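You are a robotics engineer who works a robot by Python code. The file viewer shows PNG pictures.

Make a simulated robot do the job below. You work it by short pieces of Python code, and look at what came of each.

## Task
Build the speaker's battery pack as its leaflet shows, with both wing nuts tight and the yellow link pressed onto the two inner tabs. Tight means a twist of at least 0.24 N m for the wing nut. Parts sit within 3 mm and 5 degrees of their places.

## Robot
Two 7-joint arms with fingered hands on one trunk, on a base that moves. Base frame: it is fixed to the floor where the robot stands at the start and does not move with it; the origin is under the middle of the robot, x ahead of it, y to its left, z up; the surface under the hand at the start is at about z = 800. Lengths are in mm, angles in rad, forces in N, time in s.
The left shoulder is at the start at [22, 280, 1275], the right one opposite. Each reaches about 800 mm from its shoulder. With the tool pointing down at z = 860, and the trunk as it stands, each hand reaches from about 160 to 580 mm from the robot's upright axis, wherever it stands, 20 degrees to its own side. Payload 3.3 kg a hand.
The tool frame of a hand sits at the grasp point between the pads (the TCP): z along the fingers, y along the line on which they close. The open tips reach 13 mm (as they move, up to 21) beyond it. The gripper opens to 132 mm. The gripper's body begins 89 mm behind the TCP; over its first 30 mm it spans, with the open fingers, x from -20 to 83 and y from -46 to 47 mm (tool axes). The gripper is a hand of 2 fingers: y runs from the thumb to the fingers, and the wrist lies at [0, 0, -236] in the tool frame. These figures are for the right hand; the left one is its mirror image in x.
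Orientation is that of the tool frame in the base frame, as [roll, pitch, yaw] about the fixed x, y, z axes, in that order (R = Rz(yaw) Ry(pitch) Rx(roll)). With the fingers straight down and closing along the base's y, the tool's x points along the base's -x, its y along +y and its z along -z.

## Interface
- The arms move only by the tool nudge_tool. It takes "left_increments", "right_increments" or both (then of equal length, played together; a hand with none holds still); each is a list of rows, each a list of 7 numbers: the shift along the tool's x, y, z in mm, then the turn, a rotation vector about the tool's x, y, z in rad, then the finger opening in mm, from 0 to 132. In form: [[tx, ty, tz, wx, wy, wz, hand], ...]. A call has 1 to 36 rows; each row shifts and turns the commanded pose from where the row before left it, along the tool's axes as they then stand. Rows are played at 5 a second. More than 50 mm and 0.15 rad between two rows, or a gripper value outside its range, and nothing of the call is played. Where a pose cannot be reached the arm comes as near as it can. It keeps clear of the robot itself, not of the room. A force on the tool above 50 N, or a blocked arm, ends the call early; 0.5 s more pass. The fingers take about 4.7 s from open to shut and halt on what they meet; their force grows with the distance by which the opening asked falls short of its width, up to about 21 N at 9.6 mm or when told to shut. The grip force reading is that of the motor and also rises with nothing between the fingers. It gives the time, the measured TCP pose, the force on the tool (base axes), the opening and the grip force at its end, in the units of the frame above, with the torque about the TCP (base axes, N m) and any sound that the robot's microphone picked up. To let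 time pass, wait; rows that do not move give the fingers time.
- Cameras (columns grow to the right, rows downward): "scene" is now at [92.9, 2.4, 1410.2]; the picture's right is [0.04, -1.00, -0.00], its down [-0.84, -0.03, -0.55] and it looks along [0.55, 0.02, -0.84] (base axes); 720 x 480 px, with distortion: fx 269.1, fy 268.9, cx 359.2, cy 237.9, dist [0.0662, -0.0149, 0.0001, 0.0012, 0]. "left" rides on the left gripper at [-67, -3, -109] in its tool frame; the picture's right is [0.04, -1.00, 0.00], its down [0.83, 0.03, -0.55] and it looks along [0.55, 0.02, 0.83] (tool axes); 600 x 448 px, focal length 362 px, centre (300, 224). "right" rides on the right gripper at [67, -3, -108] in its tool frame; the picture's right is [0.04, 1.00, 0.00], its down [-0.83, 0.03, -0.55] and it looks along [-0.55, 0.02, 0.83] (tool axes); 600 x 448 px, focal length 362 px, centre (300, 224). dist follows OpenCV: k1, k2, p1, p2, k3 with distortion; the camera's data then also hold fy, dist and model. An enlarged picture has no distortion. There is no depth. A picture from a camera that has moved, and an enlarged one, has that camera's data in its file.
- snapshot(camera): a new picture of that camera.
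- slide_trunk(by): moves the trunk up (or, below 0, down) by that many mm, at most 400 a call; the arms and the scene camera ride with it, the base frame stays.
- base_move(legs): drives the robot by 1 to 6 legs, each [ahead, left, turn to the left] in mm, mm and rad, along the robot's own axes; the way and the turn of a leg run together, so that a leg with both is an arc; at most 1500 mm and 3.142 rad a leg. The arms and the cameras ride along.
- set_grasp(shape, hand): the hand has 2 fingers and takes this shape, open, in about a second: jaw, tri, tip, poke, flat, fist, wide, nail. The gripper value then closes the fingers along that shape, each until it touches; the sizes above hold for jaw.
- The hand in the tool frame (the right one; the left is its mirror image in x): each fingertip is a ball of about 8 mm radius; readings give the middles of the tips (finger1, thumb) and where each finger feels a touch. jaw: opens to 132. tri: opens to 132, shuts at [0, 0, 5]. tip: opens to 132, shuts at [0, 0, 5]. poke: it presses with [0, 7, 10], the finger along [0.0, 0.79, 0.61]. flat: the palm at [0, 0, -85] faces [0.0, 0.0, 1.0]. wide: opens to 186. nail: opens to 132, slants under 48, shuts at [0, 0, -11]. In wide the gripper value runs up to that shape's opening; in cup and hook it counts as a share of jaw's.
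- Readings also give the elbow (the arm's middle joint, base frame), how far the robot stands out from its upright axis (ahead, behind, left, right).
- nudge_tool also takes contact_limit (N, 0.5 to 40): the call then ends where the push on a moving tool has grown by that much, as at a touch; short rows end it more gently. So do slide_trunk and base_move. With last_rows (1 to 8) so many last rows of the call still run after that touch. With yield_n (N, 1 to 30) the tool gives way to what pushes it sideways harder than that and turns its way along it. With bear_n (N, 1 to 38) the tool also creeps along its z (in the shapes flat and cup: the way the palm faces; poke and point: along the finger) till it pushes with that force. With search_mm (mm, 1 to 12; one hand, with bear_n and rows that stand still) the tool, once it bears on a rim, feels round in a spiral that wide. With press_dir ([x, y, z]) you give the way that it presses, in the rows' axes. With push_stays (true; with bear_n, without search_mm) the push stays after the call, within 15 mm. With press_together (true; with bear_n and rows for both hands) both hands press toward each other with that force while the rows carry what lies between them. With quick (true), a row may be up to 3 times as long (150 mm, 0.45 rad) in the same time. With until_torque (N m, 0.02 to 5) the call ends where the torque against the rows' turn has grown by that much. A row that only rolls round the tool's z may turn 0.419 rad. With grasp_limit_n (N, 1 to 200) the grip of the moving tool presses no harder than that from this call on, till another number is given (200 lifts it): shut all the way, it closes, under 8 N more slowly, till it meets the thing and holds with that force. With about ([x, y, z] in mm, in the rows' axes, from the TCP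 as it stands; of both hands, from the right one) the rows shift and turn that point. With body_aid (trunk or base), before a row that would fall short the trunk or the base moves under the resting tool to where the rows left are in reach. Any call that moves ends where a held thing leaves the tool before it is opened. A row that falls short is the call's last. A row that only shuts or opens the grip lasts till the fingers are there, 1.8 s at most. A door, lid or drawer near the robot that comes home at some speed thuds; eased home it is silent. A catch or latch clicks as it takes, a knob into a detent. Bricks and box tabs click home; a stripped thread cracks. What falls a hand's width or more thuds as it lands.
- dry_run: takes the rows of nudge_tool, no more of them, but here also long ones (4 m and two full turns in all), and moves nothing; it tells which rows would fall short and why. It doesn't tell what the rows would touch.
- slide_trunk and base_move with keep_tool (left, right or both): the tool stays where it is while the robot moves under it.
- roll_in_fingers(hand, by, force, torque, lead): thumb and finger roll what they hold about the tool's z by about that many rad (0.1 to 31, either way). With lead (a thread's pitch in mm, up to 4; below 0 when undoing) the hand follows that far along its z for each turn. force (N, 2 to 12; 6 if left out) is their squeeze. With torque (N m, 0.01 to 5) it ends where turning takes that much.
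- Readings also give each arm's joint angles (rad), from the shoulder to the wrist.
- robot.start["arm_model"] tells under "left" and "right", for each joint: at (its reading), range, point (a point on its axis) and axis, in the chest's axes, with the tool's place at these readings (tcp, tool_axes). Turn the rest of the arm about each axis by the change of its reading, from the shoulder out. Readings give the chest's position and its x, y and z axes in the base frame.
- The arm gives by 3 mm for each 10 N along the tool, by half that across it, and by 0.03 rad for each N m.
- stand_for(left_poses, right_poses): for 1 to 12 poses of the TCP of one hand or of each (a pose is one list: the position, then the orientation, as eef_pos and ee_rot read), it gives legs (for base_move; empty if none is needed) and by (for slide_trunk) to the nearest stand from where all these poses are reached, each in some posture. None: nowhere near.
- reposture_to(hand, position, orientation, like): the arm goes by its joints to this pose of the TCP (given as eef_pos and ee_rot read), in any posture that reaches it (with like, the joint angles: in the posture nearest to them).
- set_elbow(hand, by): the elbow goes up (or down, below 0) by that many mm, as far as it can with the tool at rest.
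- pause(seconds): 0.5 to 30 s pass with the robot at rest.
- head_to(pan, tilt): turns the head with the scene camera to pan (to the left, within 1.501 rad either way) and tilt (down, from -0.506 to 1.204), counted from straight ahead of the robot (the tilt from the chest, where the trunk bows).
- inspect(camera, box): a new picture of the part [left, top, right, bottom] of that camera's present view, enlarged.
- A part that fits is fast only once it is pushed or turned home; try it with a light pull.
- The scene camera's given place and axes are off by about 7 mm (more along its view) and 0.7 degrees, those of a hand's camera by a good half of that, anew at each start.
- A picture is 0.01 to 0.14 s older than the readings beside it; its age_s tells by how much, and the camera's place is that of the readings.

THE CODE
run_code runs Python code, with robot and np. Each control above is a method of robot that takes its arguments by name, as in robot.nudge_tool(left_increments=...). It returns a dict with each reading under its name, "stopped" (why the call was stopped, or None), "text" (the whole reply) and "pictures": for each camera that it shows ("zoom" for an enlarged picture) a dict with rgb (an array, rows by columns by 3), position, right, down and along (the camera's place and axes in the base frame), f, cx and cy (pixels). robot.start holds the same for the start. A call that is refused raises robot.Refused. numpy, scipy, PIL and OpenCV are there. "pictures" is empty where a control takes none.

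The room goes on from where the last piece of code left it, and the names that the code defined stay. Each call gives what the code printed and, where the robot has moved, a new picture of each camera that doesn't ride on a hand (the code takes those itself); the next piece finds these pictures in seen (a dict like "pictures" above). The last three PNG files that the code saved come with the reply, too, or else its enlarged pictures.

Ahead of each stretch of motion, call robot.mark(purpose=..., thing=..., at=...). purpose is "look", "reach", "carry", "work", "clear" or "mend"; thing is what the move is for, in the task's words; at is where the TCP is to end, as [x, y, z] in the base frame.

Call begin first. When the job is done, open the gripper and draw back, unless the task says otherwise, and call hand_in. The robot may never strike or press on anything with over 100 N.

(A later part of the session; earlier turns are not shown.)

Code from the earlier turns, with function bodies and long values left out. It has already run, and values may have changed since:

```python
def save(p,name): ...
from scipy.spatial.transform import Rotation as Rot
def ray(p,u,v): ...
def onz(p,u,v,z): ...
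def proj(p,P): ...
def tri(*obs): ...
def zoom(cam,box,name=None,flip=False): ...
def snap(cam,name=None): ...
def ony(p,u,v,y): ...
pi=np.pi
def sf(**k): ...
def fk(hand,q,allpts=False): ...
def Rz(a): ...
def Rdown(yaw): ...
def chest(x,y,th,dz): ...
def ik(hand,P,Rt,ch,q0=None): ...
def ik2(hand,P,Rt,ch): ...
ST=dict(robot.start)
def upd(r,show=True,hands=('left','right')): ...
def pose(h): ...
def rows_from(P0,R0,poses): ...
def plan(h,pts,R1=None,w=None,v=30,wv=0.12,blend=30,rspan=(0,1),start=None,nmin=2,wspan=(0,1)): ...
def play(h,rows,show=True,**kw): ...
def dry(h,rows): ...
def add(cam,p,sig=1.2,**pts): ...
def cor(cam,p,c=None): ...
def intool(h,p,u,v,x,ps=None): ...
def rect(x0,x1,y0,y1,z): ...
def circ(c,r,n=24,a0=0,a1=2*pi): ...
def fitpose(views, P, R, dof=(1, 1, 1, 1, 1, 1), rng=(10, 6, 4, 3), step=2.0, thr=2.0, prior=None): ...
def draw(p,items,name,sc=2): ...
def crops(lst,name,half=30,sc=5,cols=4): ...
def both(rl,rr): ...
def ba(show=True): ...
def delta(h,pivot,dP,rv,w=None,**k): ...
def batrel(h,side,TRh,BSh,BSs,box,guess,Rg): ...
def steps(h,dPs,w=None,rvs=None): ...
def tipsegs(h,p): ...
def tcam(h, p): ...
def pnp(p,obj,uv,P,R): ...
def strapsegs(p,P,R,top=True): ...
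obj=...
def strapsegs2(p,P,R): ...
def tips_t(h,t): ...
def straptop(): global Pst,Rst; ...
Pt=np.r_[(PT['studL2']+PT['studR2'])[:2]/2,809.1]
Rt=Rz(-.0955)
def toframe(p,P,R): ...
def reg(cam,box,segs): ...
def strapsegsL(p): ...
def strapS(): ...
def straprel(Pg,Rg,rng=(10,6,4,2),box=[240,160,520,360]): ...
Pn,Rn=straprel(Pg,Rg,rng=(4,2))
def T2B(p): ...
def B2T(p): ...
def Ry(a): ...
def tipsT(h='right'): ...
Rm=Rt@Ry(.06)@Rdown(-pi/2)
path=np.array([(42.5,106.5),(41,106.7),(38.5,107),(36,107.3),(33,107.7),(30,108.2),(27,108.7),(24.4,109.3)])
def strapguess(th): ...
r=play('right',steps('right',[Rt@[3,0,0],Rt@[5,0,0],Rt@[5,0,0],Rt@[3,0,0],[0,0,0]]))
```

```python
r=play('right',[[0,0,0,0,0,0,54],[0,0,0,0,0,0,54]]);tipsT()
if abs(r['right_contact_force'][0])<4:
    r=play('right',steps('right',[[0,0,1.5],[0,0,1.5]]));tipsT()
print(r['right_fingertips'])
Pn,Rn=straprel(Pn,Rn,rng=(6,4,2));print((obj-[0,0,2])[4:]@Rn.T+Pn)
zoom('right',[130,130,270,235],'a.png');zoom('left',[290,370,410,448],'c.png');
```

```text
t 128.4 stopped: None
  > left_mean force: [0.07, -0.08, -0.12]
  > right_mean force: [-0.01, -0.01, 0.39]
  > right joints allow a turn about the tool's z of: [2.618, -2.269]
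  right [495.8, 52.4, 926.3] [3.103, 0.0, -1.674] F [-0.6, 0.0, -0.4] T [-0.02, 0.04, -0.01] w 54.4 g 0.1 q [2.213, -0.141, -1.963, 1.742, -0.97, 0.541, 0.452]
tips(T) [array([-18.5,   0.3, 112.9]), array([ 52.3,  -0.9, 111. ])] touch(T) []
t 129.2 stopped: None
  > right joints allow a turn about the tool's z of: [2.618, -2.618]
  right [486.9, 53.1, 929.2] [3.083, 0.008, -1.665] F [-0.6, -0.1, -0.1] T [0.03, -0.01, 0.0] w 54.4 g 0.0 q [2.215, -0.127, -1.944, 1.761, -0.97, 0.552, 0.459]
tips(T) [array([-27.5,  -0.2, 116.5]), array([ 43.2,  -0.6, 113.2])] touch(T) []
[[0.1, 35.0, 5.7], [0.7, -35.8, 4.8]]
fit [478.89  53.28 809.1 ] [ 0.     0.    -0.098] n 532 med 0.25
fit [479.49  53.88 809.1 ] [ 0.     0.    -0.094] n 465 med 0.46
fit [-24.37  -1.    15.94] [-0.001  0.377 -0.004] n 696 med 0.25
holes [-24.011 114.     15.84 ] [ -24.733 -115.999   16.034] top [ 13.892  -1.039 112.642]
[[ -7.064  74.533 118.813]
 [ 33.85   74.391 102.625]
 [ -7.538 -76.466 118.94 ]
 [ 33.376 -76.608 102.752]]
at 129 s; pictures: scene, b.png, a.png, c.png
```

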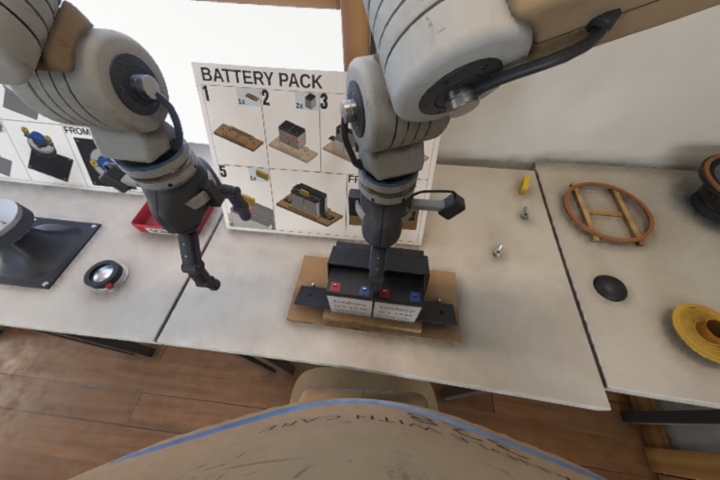

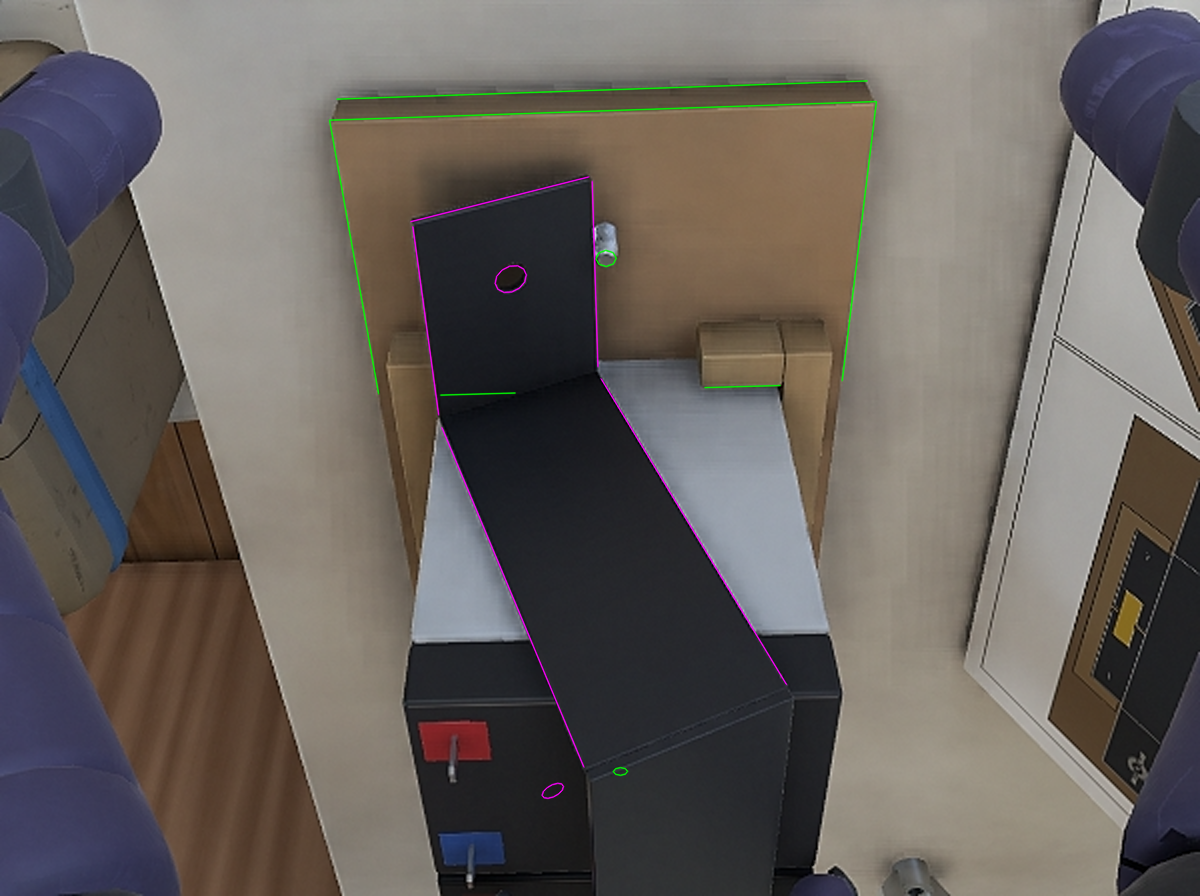

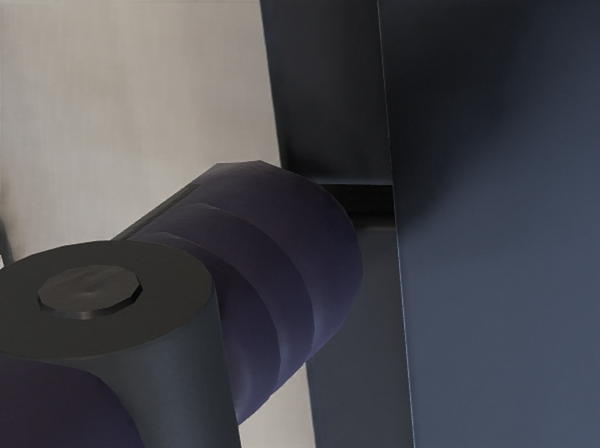

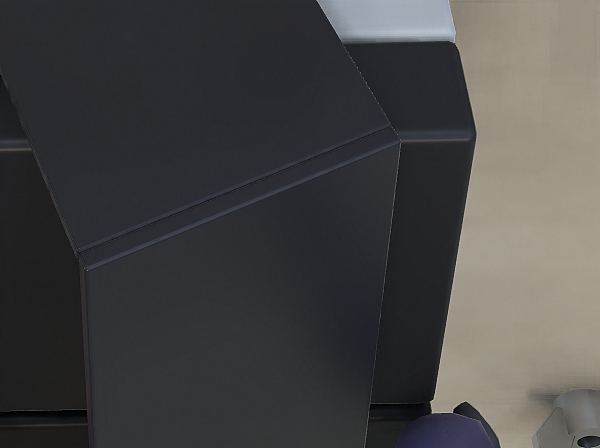

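```python
Pt=np.array([478.9,53.9,809.1]);Rt=Rz(-.096)
r=play('right',steps('right',[Rt@[-2,0,0],Rt@[-1.6,0,-.8],Rt@[-.3,0,-1.6],[0,0,-.6],[0,0,0]]),contact_limit=6);tipsT()
zoom('right',[130,130,270,235],'a.png');zoom('left',[290,370,410,448],'c.png');
```

```text
t 130.7 stopped: stopped in row 5 (right hand): the force on the tool changed by as much as was asked; the commanded pose now lies on the row's line, as far along as the tool got
  > right_touch: [-, [1.9, -39.8, 14.8]]
  > right joints allow a turn about the tool's z of: [2.618, -2.793]
  > stopped in row 5 (right hand): the force on the tool changed by as much as was asked; the commanded pose now lies on the row's line, as far along as the tool got
  right [483.1, 52.6, 928.8] [3.089, 0.005, -1.665] F [0.8, 0.1, 2.0] T [-0.03, -0.05, 0.0] w 54.4 g 0.1 q [2.215, -0.127, -1.937, 1.78, -0.972, 0.539, 0.475]
tips(T) [array([-30.9,  -1. , 115.8]), array([ 39.8,  -1.5, 113. ])] touch(T) [array([ 43.3,  -2.6, 102.8])]
at 131 s; pictures: scene, a.png, c.png
```

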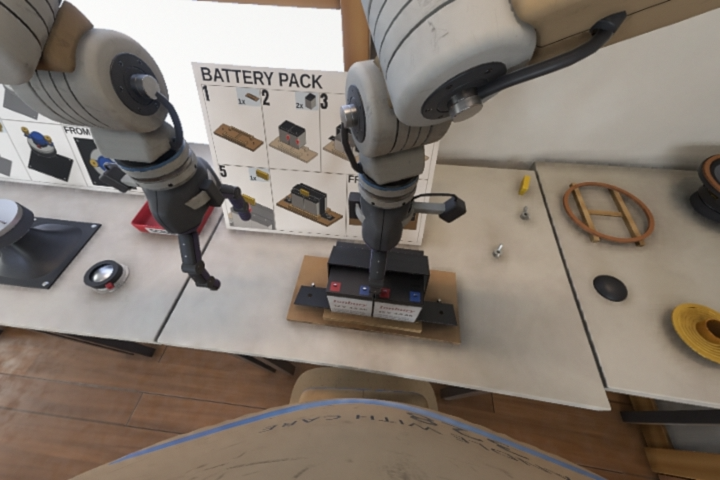

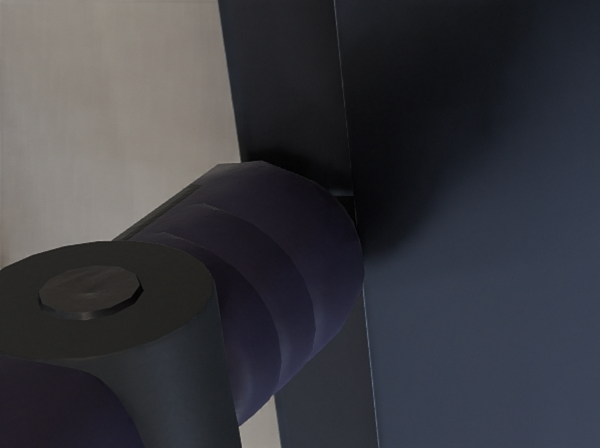

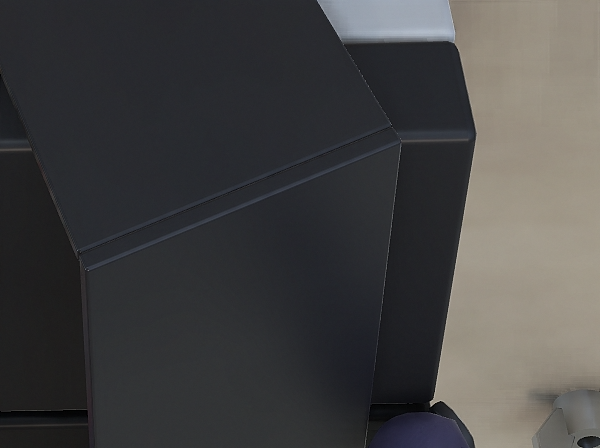

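```python
path=np.array([(43.3,102.2),(41.5,102.4),(38.5,102.4),(35.5,102.3),(33.2,102.1),(30.2,103.6),(26.7,105.6),(22.1,108.0)])
r=play('right',steps('right',[Rt@[d[0],.08,d[1]] for d in np.diff(path,axis=0)]),contact_limit=9);tipsT();print(r['right_fingertips'])
zoom('right',[130,130,270,235],'a.png');zoom('left',[190,170,430,448],'c.png');
```

```text
t 132.5 stopped: None
  > right_touch: [-, [-0.8, -34.7, 12.1]]
  > right joints allow a turn about the tool's z of: [2.618, -3.491]
  right [464.2, 55.3, 935.0] [3.093, 0.007, -1.666] F [3.8, -1.2, 3.7] T [-0.05, -0.2, -0.01] w 53.8 g 0.0 q [2.231, -0.126, -1.881, 1.85, -0.984, 0.522, 0.553]
tips(T) [array([-50. ,  -0.1, 121.9]), array([ 20.8,  -0.6, 119.4])] touch(T) [array([ 19.3,   0.9, 112.1])]
[[0.1, 35.0, 5.7], [0.7, -35.8, 4.8]]
at 133 s; pictures: scene, a.png, c.png
```

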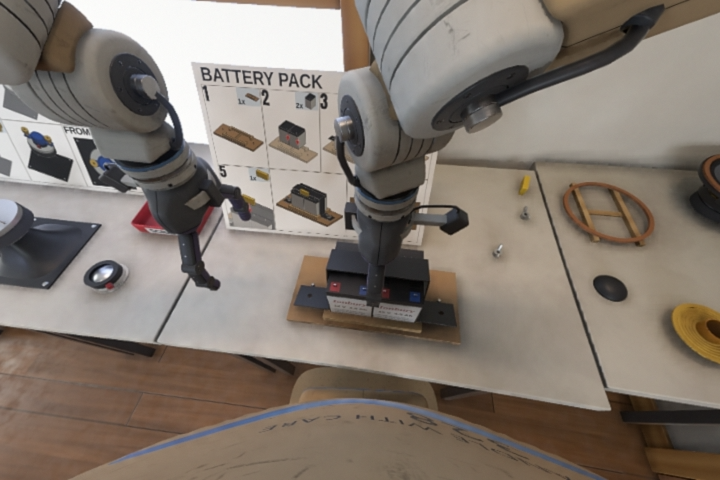

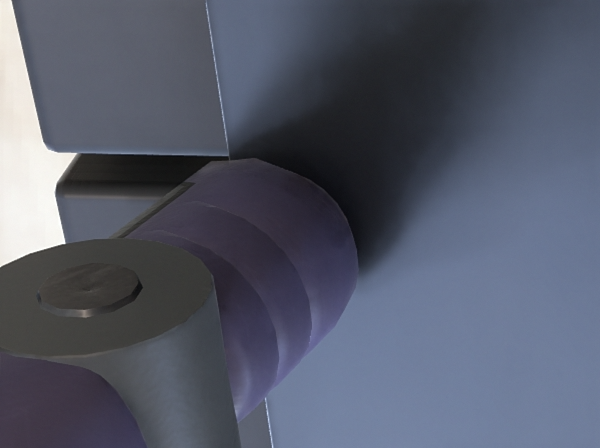

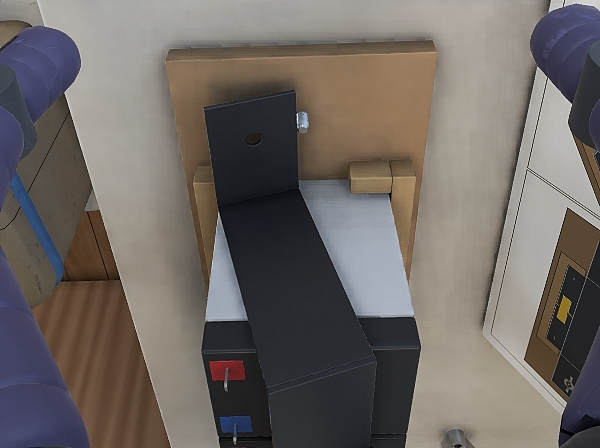

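```python
def edges(Pn,Rn): print('far',Pn+Rn@[22,0,102],'near',Pn+Rn@[-22,0,102])
Pn,Rn=straprel(np.array([-24.4,-1,15.6]),Ry(.27),rng=(8,4,2));edges(Pn,Rn)
th=Rot.from_matrix(Rn).as_euler('xyz')[1]
arc=lambda t:np.array([21.5*np.cos(t)+102*np.sin(t),0,102*np.cos(t)-21.5*np.sin(t)])
if .2<th<.32:
    ts=np.linspace(th,.06,8);dP=[Rt@(arc(b)-arc(a)+[0,0,.04]) for a,b in zip(ts[:-1],ts[1:])]
    r=play('right',steps('right',dP),contact_limit=9);tipsT();print(r['right_fingertips'])
    Pn,Rn=straprel(np.array([-24.6,-1,15.5]),Ry(.055),rng=(10,6,4,2));edges(Pn,Rn)
    snap('right','a.png')
```

```text
fit [478.71  53.14 809.1 ] [ 0.     0.    -0.098] n 537 med 0.25
fit [479.35  53.87 809.1 ] [ 0.     0.    -0.095] n 469 med 0.45
fit [-24.75  -0.89  16.15] [-0.001  0.285 -0.005] n 693 med 0.28
holes [-24.234 114.109  16.016] [ -25.271 -115.889   16.291] top [  4.526  -0.903 115.947]
far [ 25.073  -1.005 107.834] near [-17.147  -0.8   120.221]
t 134.3 stopped: None
  > right_touch: [-, [-0.9, -37.1, 13.1]]
  > right joints allow a turn about the tool's z of: [2.443, -3.84]
  right [439.5, 56.5, 942.8] [3.091, 0.007, -1.667] F [0.1, 0.9, 2.1] T [0.0, -0.08, 0.03] w 53.2 g 0.0 q [2.25, -0.122, -1.815, 1.92, -0.995, 0.52, 0.635]
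tips(T) [array([-74.7,  -1.3, 129.8]), array([ -5. ,  -1.1, 126.6])] touch(T) [array([ -3.1,  -0.2, 118.7])]
[[0.1, 35.0, 5.7], [0.0, -34.8, 5.3]]
fit [478.8   53.18 809.1 ] [ 0.     0.    -0.098] n 522 med 0.25
fit [479.4  54.  809.1] [ 0.     0.    -0.094] n 483 med 0.44
fit [-24.85  -0.95  15.81] [-0.001  0.027 -0.004] n 725 med 0.32
holes [-24.374 114.054  15.68 ] [ -25.332 -115.944   15.943] top [-22.065  -0.838 119.774]
far [ -0.127  -0.932 117.185] near [-44.111  -0.748 118.364]
at 134 s; pictures: scene, b.png, a.png
```

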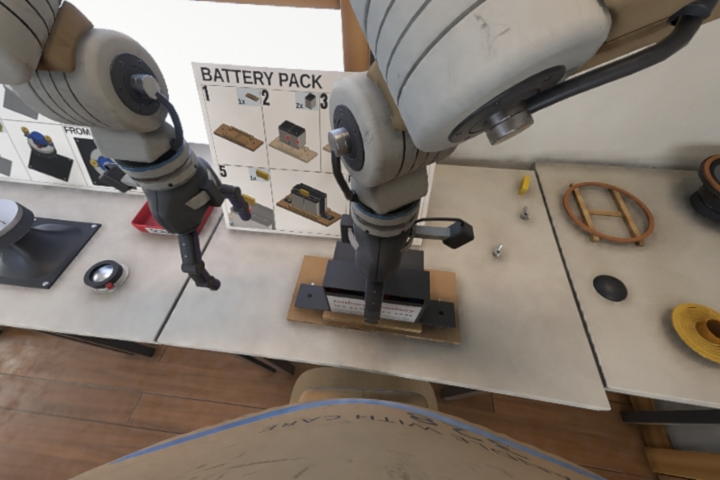

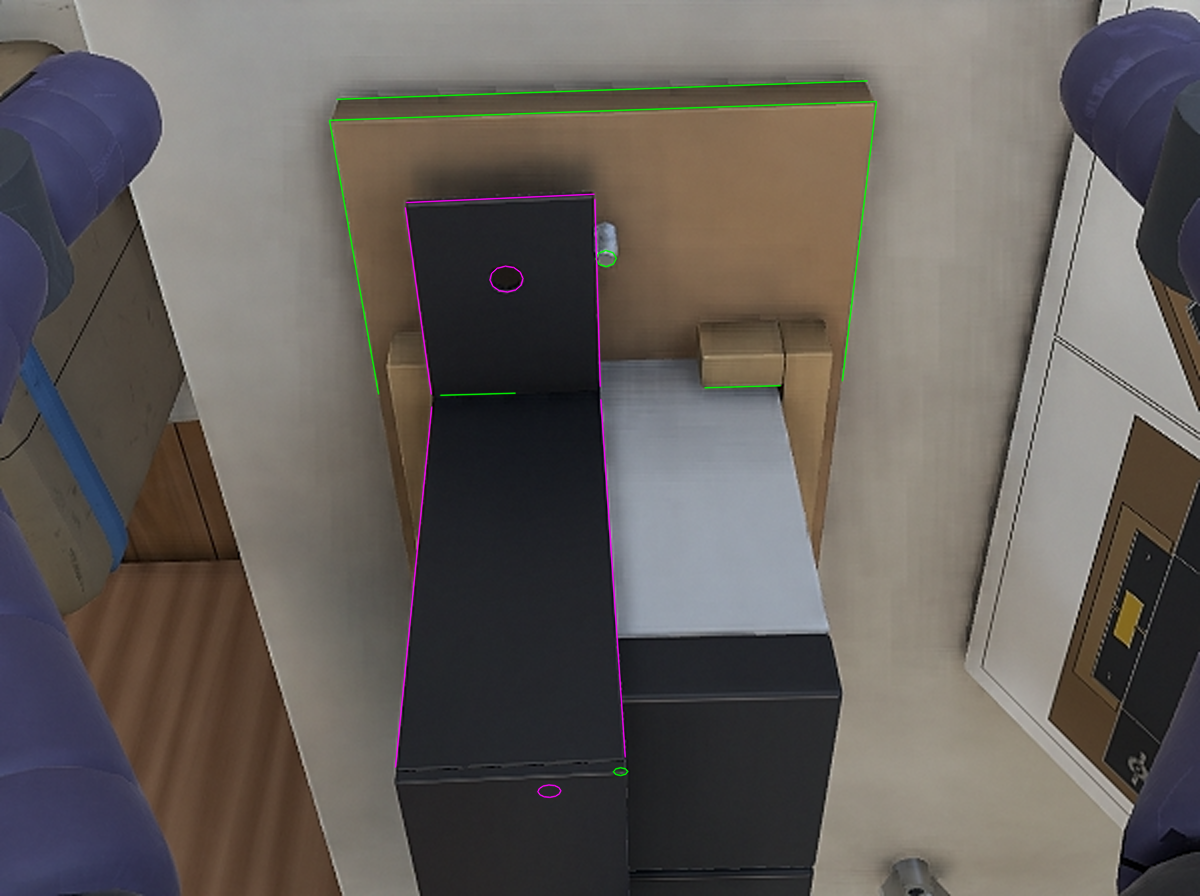

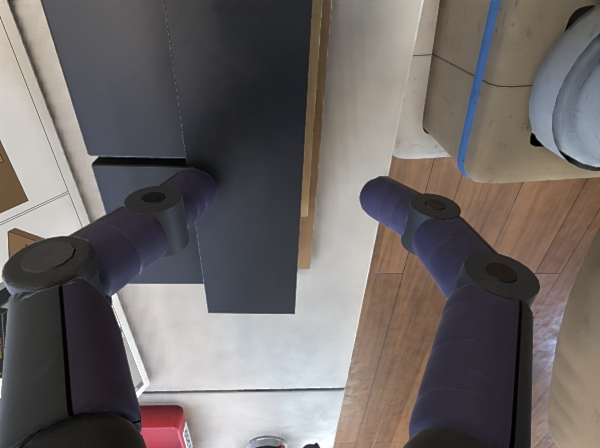

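```python
r=play('right',steps('right',[Rt@[1.8,0,-.14]]*6+[[0,0,0]],w=[50,46.4,42.8,39.2,35.6,32,32],rvs=[Rt@[0,-.005,0]]*6));tipsT();print(r['right_fingertips'])
Pn,Rn=straprel(Pn,Rn,rng=(10,6,4,2));edges(Pn,Rn)
snap('right','a.png');zoom('scene',[345,270,405,320],'c.png');
```

```text
t 136.1 stopped: None
  > right_touch: [-, [0.7, -24.8, 13.4]]
  > right joints allow a turn about the tool's z of: [2.443, -3.84]
  right [453.0, 56.5, 942.8] [3.117, 0.005, -1.666] F [0.5, -1.2, 2.9] T [-0.01, -0.11, 0.03] w 30.7 g 0.0 q [2.255, -0.129, -1.833, 1.899, -1.004, 0.506, 0.611]
tips(T) [array([-50.2,   0.1, 128.8]), array([ -1.6,  -0.5, 127.8])] touch(T) [array([ -1.6,  -0.5, 119.7])]
[[0.0, 24.0, 5.5], [0.7, -24.6, 5.3]]
fit [478.84  53.07 809.1 ] [ 0.     0.    -0.098] n 544 med 0.26
fit [479.34  53.89 809.1 ] [ 0.     0.    -0.095] n 485 med 0.43
fit [-24.9   -0.93  15.79] [-0.001  0.027 -0.004] n 738 med 0.4
holes [-24.458 114.069  15.672] [ -25.349 -115.929   15.901] top [-22.138  -0.837 119.75 ]
far [ -0.199  -0.924 117.166] near [-44.183  -0.753 118.336]
at 136 s; pictures: scene, b.png, a.png, c.png
```

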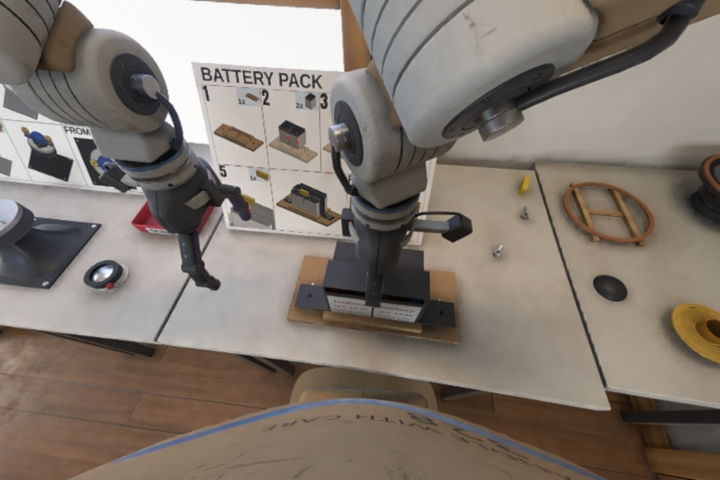

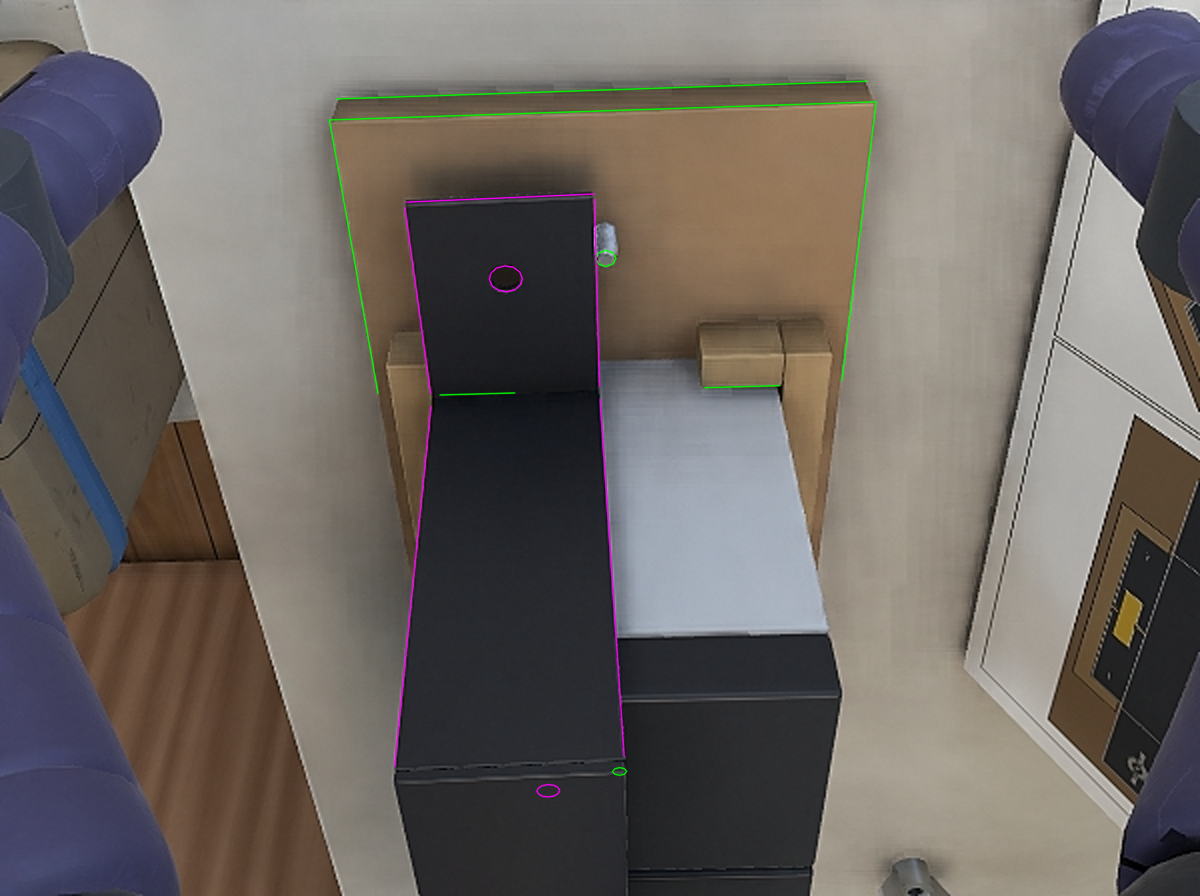

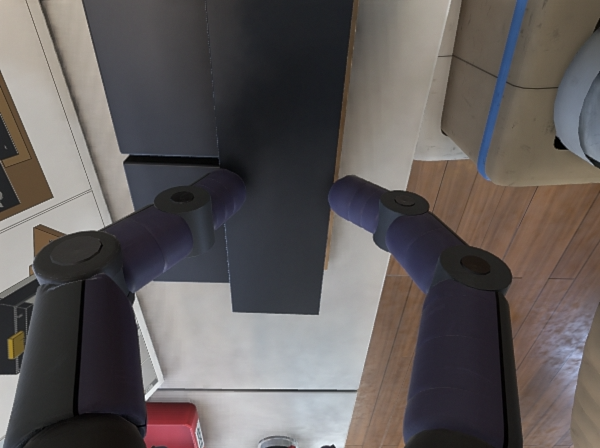

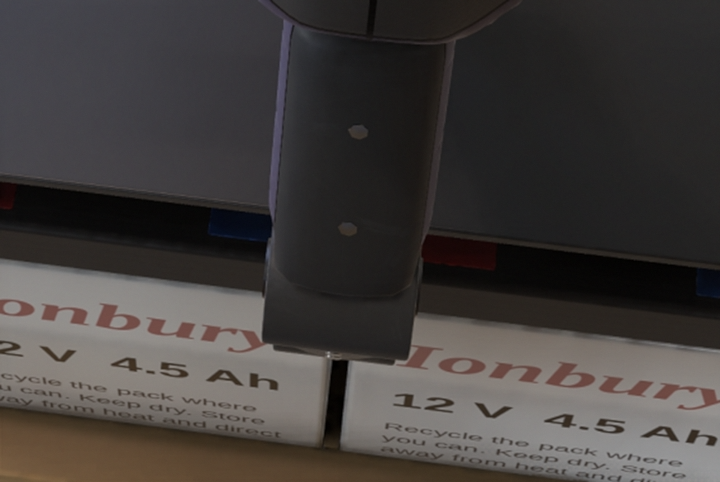

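```python
r=play('right',steps('right',[Rt@[1.3,0,-.3],Rt@[1.3,0,-.3],[0,0,0]],w=[27.5,24,24]));tipsT();print(r['right_fingertips'])
zoom('right',[160,130,420,250],'b.png')
r=play('right',[[0,0,0,0,0,0,16]]*2,grasp_limit_n=13);tipsT();print(r['right_fingertips'])
zoom('right',[160,130,420,250],'a.png');zoom('left',[200,370,360,448],'c.png');
```

```text
t 136.9 stopped: None
  > right_touch: [[1.6, 19.3, 12.7], [-1.1, -23.5, 13.7]]
  > right joints allow a turn about the tool's z of: [2.443, -3.84]
  right [453.8, 56.1, 942.8] [3.112, 0.006, -1.666] F [-1.2, -0.9, 3.1] T [-0.01, 0.09, -0.01] w 28.5 g 10.8 q [2.251, -0.127, -1.84, 1.887, -1.002, 0.513, 0.597]
tips(T) [array([-46.4,   0.4, 128.4]), array([ -3. ,  -0.7, 128.9])] touch(T) [array([-44.9,  -1.8, 121.6]), array([ -2.1,   1. , 119.3])]
[[-0.6, 21.0, 5.9], [0.5, -22.3, 4.1]]
t 137.5 stopped: None
  > left_mean force: [-0.13, 0.08, 0.11]
  > right_mean force: [-0.92, -0.85, 3.9]
  > right_touch: [[0.8, 19.1, 13.1], [-1.0, -24.1, 12.6]]
  > right joints allow a turn about the tool's z of: [2.443, -3.84]
  right [453.8, 56.1, 942.8] [3.112, 0.006, -1.666] F [-1.1, 0.1, 3.7] T [-0.04, 0.12, -0.01] w 28.6 g 13.0 q [2.251, -0.127, -1.84, 1.887, -1.002, 0.513, 0.597]
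tips(T) [array([-46.4,   0.4, 128.4]), array([ -3. ,  -0.7, 128.9])] touch(T) [array([-44.7,  -1. , 121.2]), array([ -1.5,   0.9, 120.4])]
[[-0.6, 21.0, 5.9], [0.5, -22.3, 4.1]]
at 138 s; pictures: scene, b.png, a.png, c.png
```

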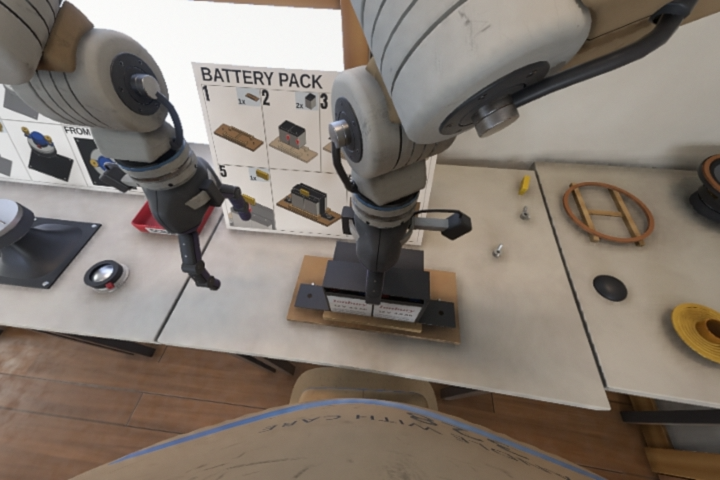

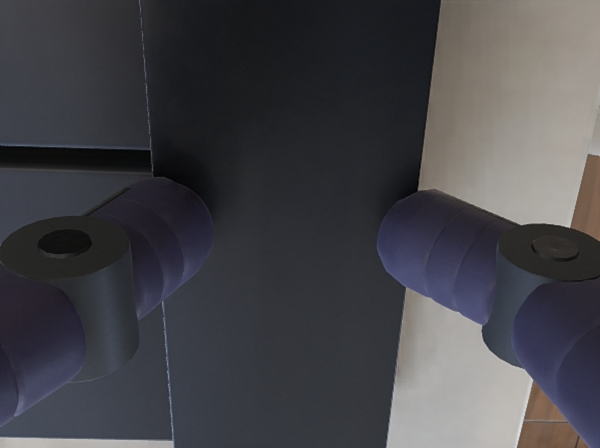

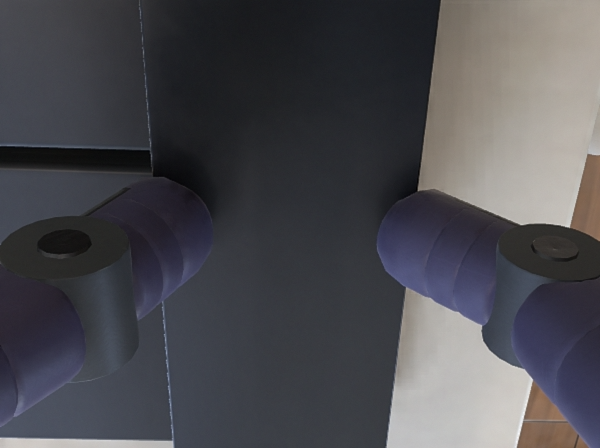

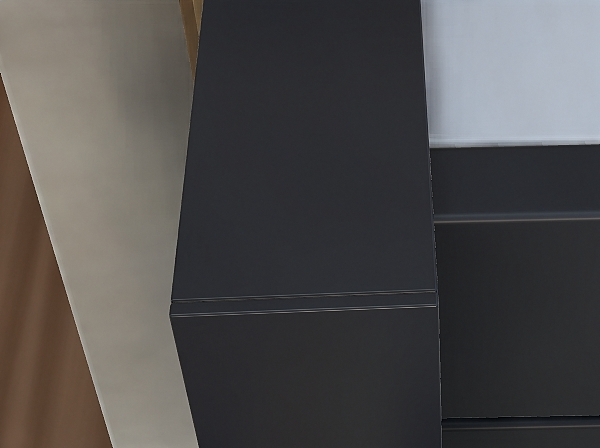

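```python
r=play('right',steps('right',[[0,0,1.5],[0,0,2.2],[0,0,1.8],[0,0,0],[0,0,0]]));tipsT();print(r['right_fingertips'])
Pn,Rn=straprel(Pn+[0,0,3],Rn,rng=(10,6,4,2));edges(Pn,Rn)
```

```text
t 138.9 stopped: None
  > left_mean force: [-0.07, -0.04, -0.18]
  > right_mean force: [0.05, -0.06, -3.89]
  > right_touch: [[1.3, 20.4, 14.0], [-0.9, -24.0, 13.1]]
  > right joints allow a turn about the tool's z of: [2.443, -3.84]
  right [454.4, 57.1, 945.8] [3.116, 0.005, -1.665] F [-0.5, 0.1, -3.8] T [-0.01, 0.0, 0.01] w 28.6 g 12.6 q [2.26, -0.124, -1.831, 1.894, -1.007, 0.517, 0.602]
tips(T) [array([-45.8,   1.4, 131.3]), array([ -2.5,   0.4, 132. ])] touch(T) [array([-45.4,  -0.4, 123.2]), array([ -1. ,   1.8, 123. ])]
[[-0.6, 21.0, 5.9], [0.5, -22.3, 4.1]]
fit [478.79  53.09 809.1 ] [ 0.     0.    -0.098] n 546 med 0.25
fit [479.29  53.89 809.1 ] [ 0.     0.    -0.095] n 466 med 0.45
fit [-24.18   0.52  18.59] [ 0.015  0.013 -0.002] n 754 med 0.44
holes [-23.903 115.508  20.276] [ -24.462 -114.467   16.902] top [-22.822  -1.008 122.569]
far [ -0.85   -1.028 120.28 ] near [-44.846  -0.93  120.858]
at 139 s; pictures: scene, a.png, b.png
```

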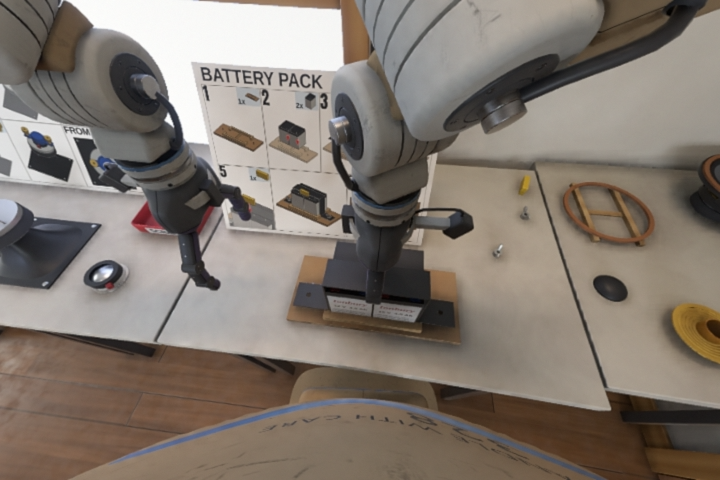

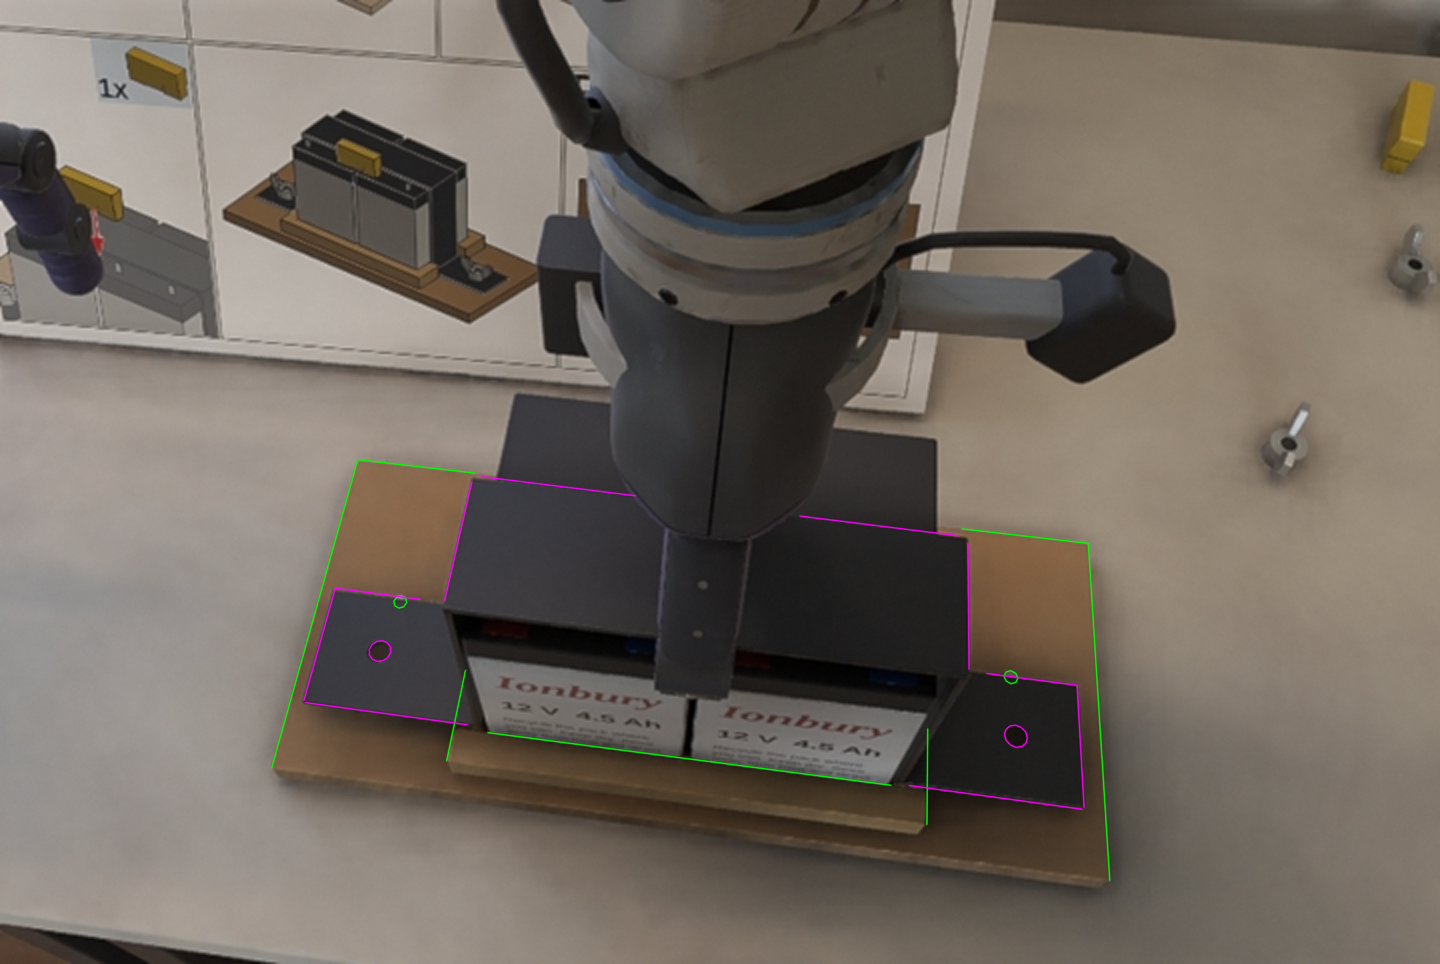

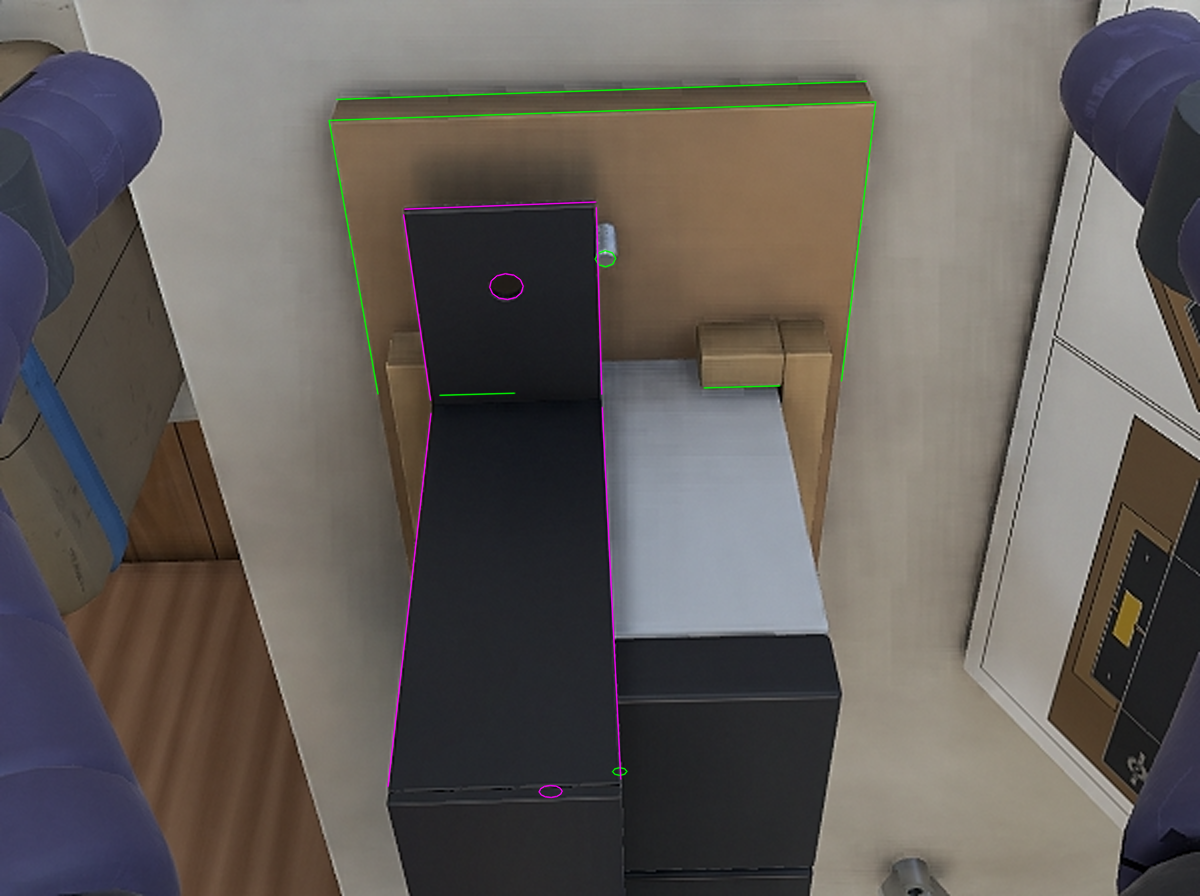

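```python
robot.mark(purpose='carry',thing='strap',at=list(T2B([0,0,119])))
u=np.array([.05,.14,.2,.22,.2,.14,.05])
dP=[Rt@[22.8,.7,0]*x for x in u];dP[0]=dP[0]+[0,0,.8];dP[-1]=dP[-1]-[0,0,1.3]
r=play('right',steps('right',dP,rvs=[Rt@[-.012,-.012,.002]*x for x in u]),contact_limit=4);tipsT()
Pn,Rn=straprel(np.array([0,0,18.]),np.eye(3),rng=(10,6,4,2))
zoom('left',[270,205,350,285],'b.png');zoom('scene',[412,275,472,320],'c.png');
```

```text
t 140.8 stopped: None
  > right_touch: [[0.7, 20.1, 14.7], [-0.8, -23.9, 13.8]]
  > right joints allow a turn about the tool's z of: [2.618, -3.491]
  right [477.0, 53.4, 946.1] [3.131, -0.003, -1.663] F [0.1, -0.1, -4.1] T [0.02, 0.01, 0.01] w 28.6 g 13.1 q [2.26, -0.131, -1.876, 1.819, -1.018, 0.538, 0.518]
tips(T) [array([-22.9,  -0.2, 131.3]), array([ 20.4,  -1.1, 132.7])] touch(T) [array([-22.1,  -1.5, 122.5]), array([ 21.9,   0.2, 122.9])]
fit [478.89  53.1  809.1 ] [ 0.     0.    -0.099] n 571 med 0.26
fit [479.28  53.91 809.1 ] [ 0.     0.    -0.095] n 485 med 0.32
fit [-0.25  0.04 18.88] [0.012 0.001 0.   ] n 724 med 0.32
holes [ -0.292 115.031  20.205] [  -0.21  -114.954   17.545] top [ -0.192  -1.164 122.868]
at 141 s; pictures: scene, a.png, b.png, c.png
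```

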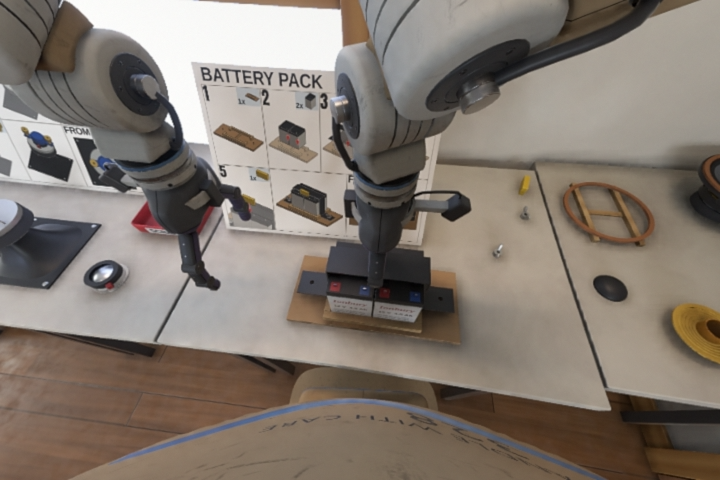

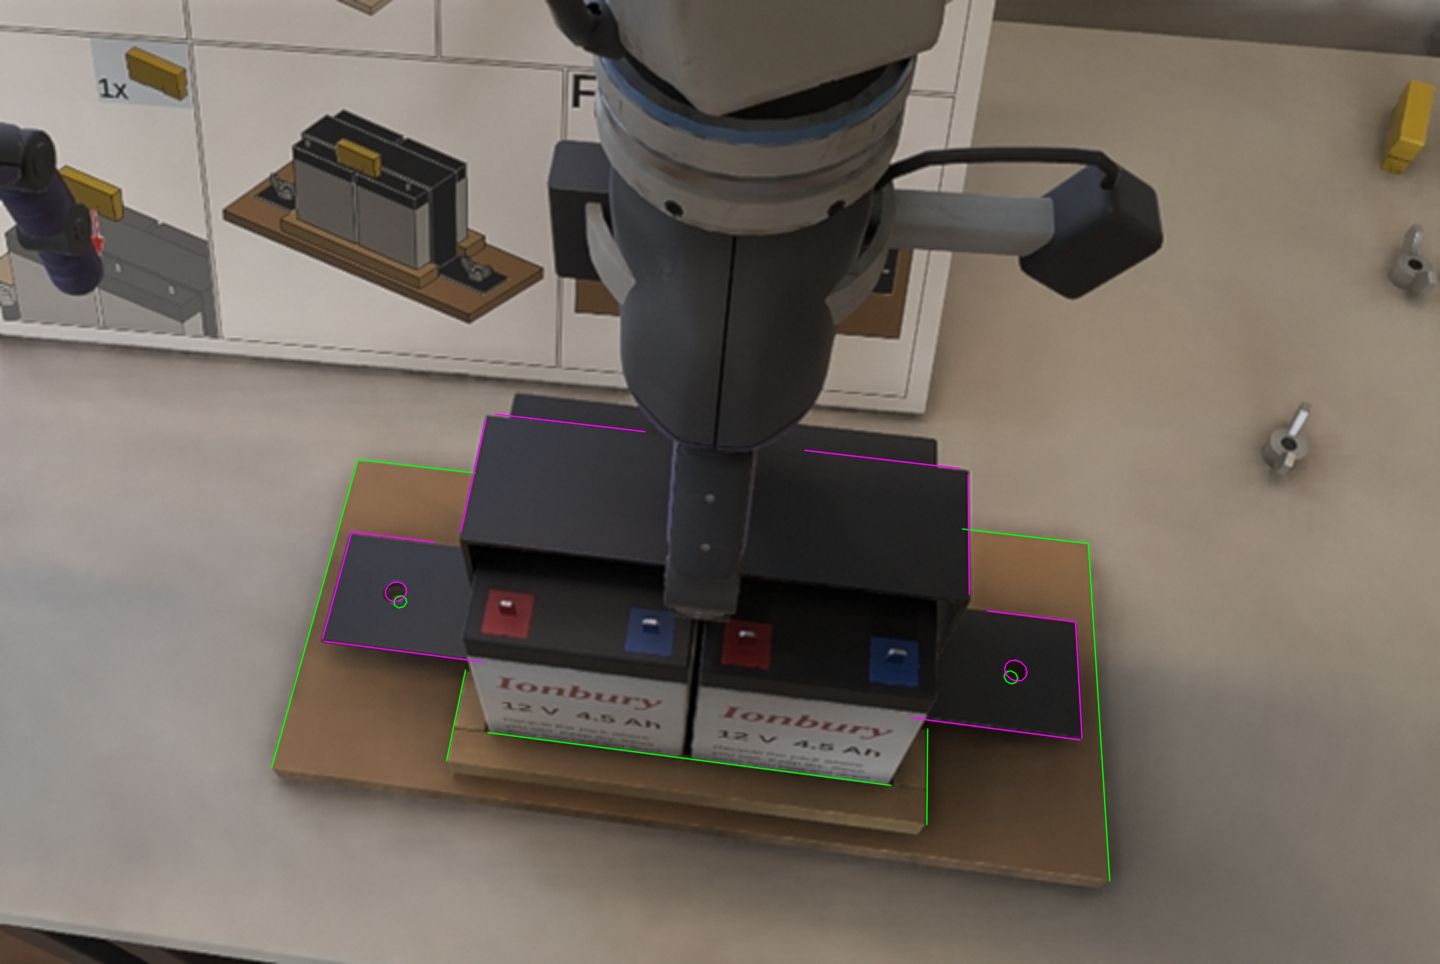

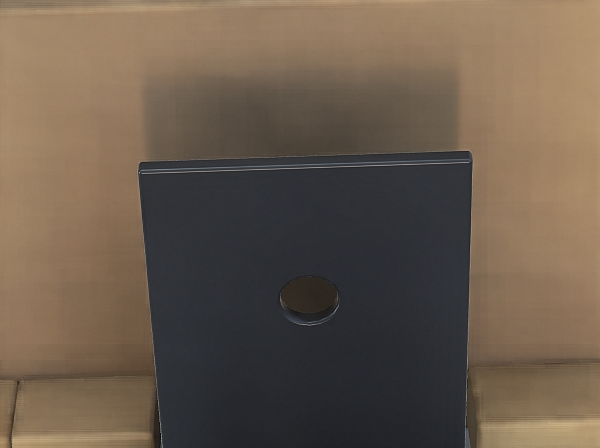

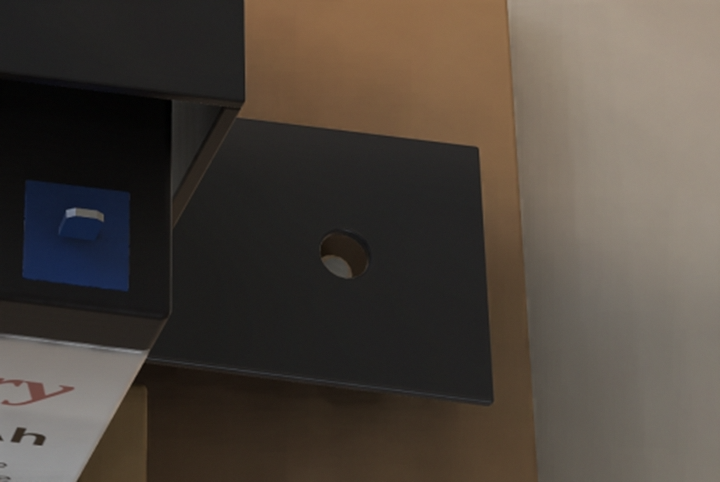

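```python
dP=[[0,0,-1.5],[0,0,-2],[0,0,-2],[0,0,-2],Rt@[0,.2,-2.5],Rt@[0,.3,-2.5],Rt@[0,.3,-2.5],[0,0,-2],[0,0,-1.5]]
r=play('right',steps('right',dP),contact_limit=5);tipsT()
P,R=pose('right')
Pn,Rn=straprel(np.array([0,0,18.9+P[2]-946]),np.eye(3),rng=(10,6,4,2))
zoom('left',[270,205,350,285],'b.png');zoom('scene',[412,275,472,320],'c.png');zoom('right',[160,130,420,250],'a.png');
```

```text
t 143.0 stopped: None
  > right_touch: [[2.1, 20.0, 14.0], [-1.4, -24.0, 14.0]]
  > right joints allow a turn about the tool's z of: [2.618, -2.618]
  right [476.2, 55.1, 927.6] [3.131, -0.003, -1.663] F [-0.1, 0.1, -3.0] T [0.01, 0.01, 0.03] w 28.6 g 13.0 q [2.22, -0.147, -1.895, 1.822, -1.007, 0.49, 0.527]
tips(T) [array([-23.9,   1.4, 112.8]), array([ 19.5,   0.5, 114.2])] touch(T) [array([-22.9,  -1.3, 104.7]), array([ 21. ,   2.4, 104.2])]
fit [478.86  53.26 809.1 ] [ 0.     0.    -0.099] n 574 med 0.25
fit [479.44  53.86 809.1 ] [ 0.     0.    -0.095] n 486 med 0.45
fit [-0.91 -0.1   1.09] [-0.002  0.002  0.001] n 728 med 0.26
holes [ -1.067 114.901   0.873] [  -0.758 -115.099    1.302] top [ -0.674   0.096 105.087]
at 143 s; pictures: scene, b.png, c.png, a.png
```

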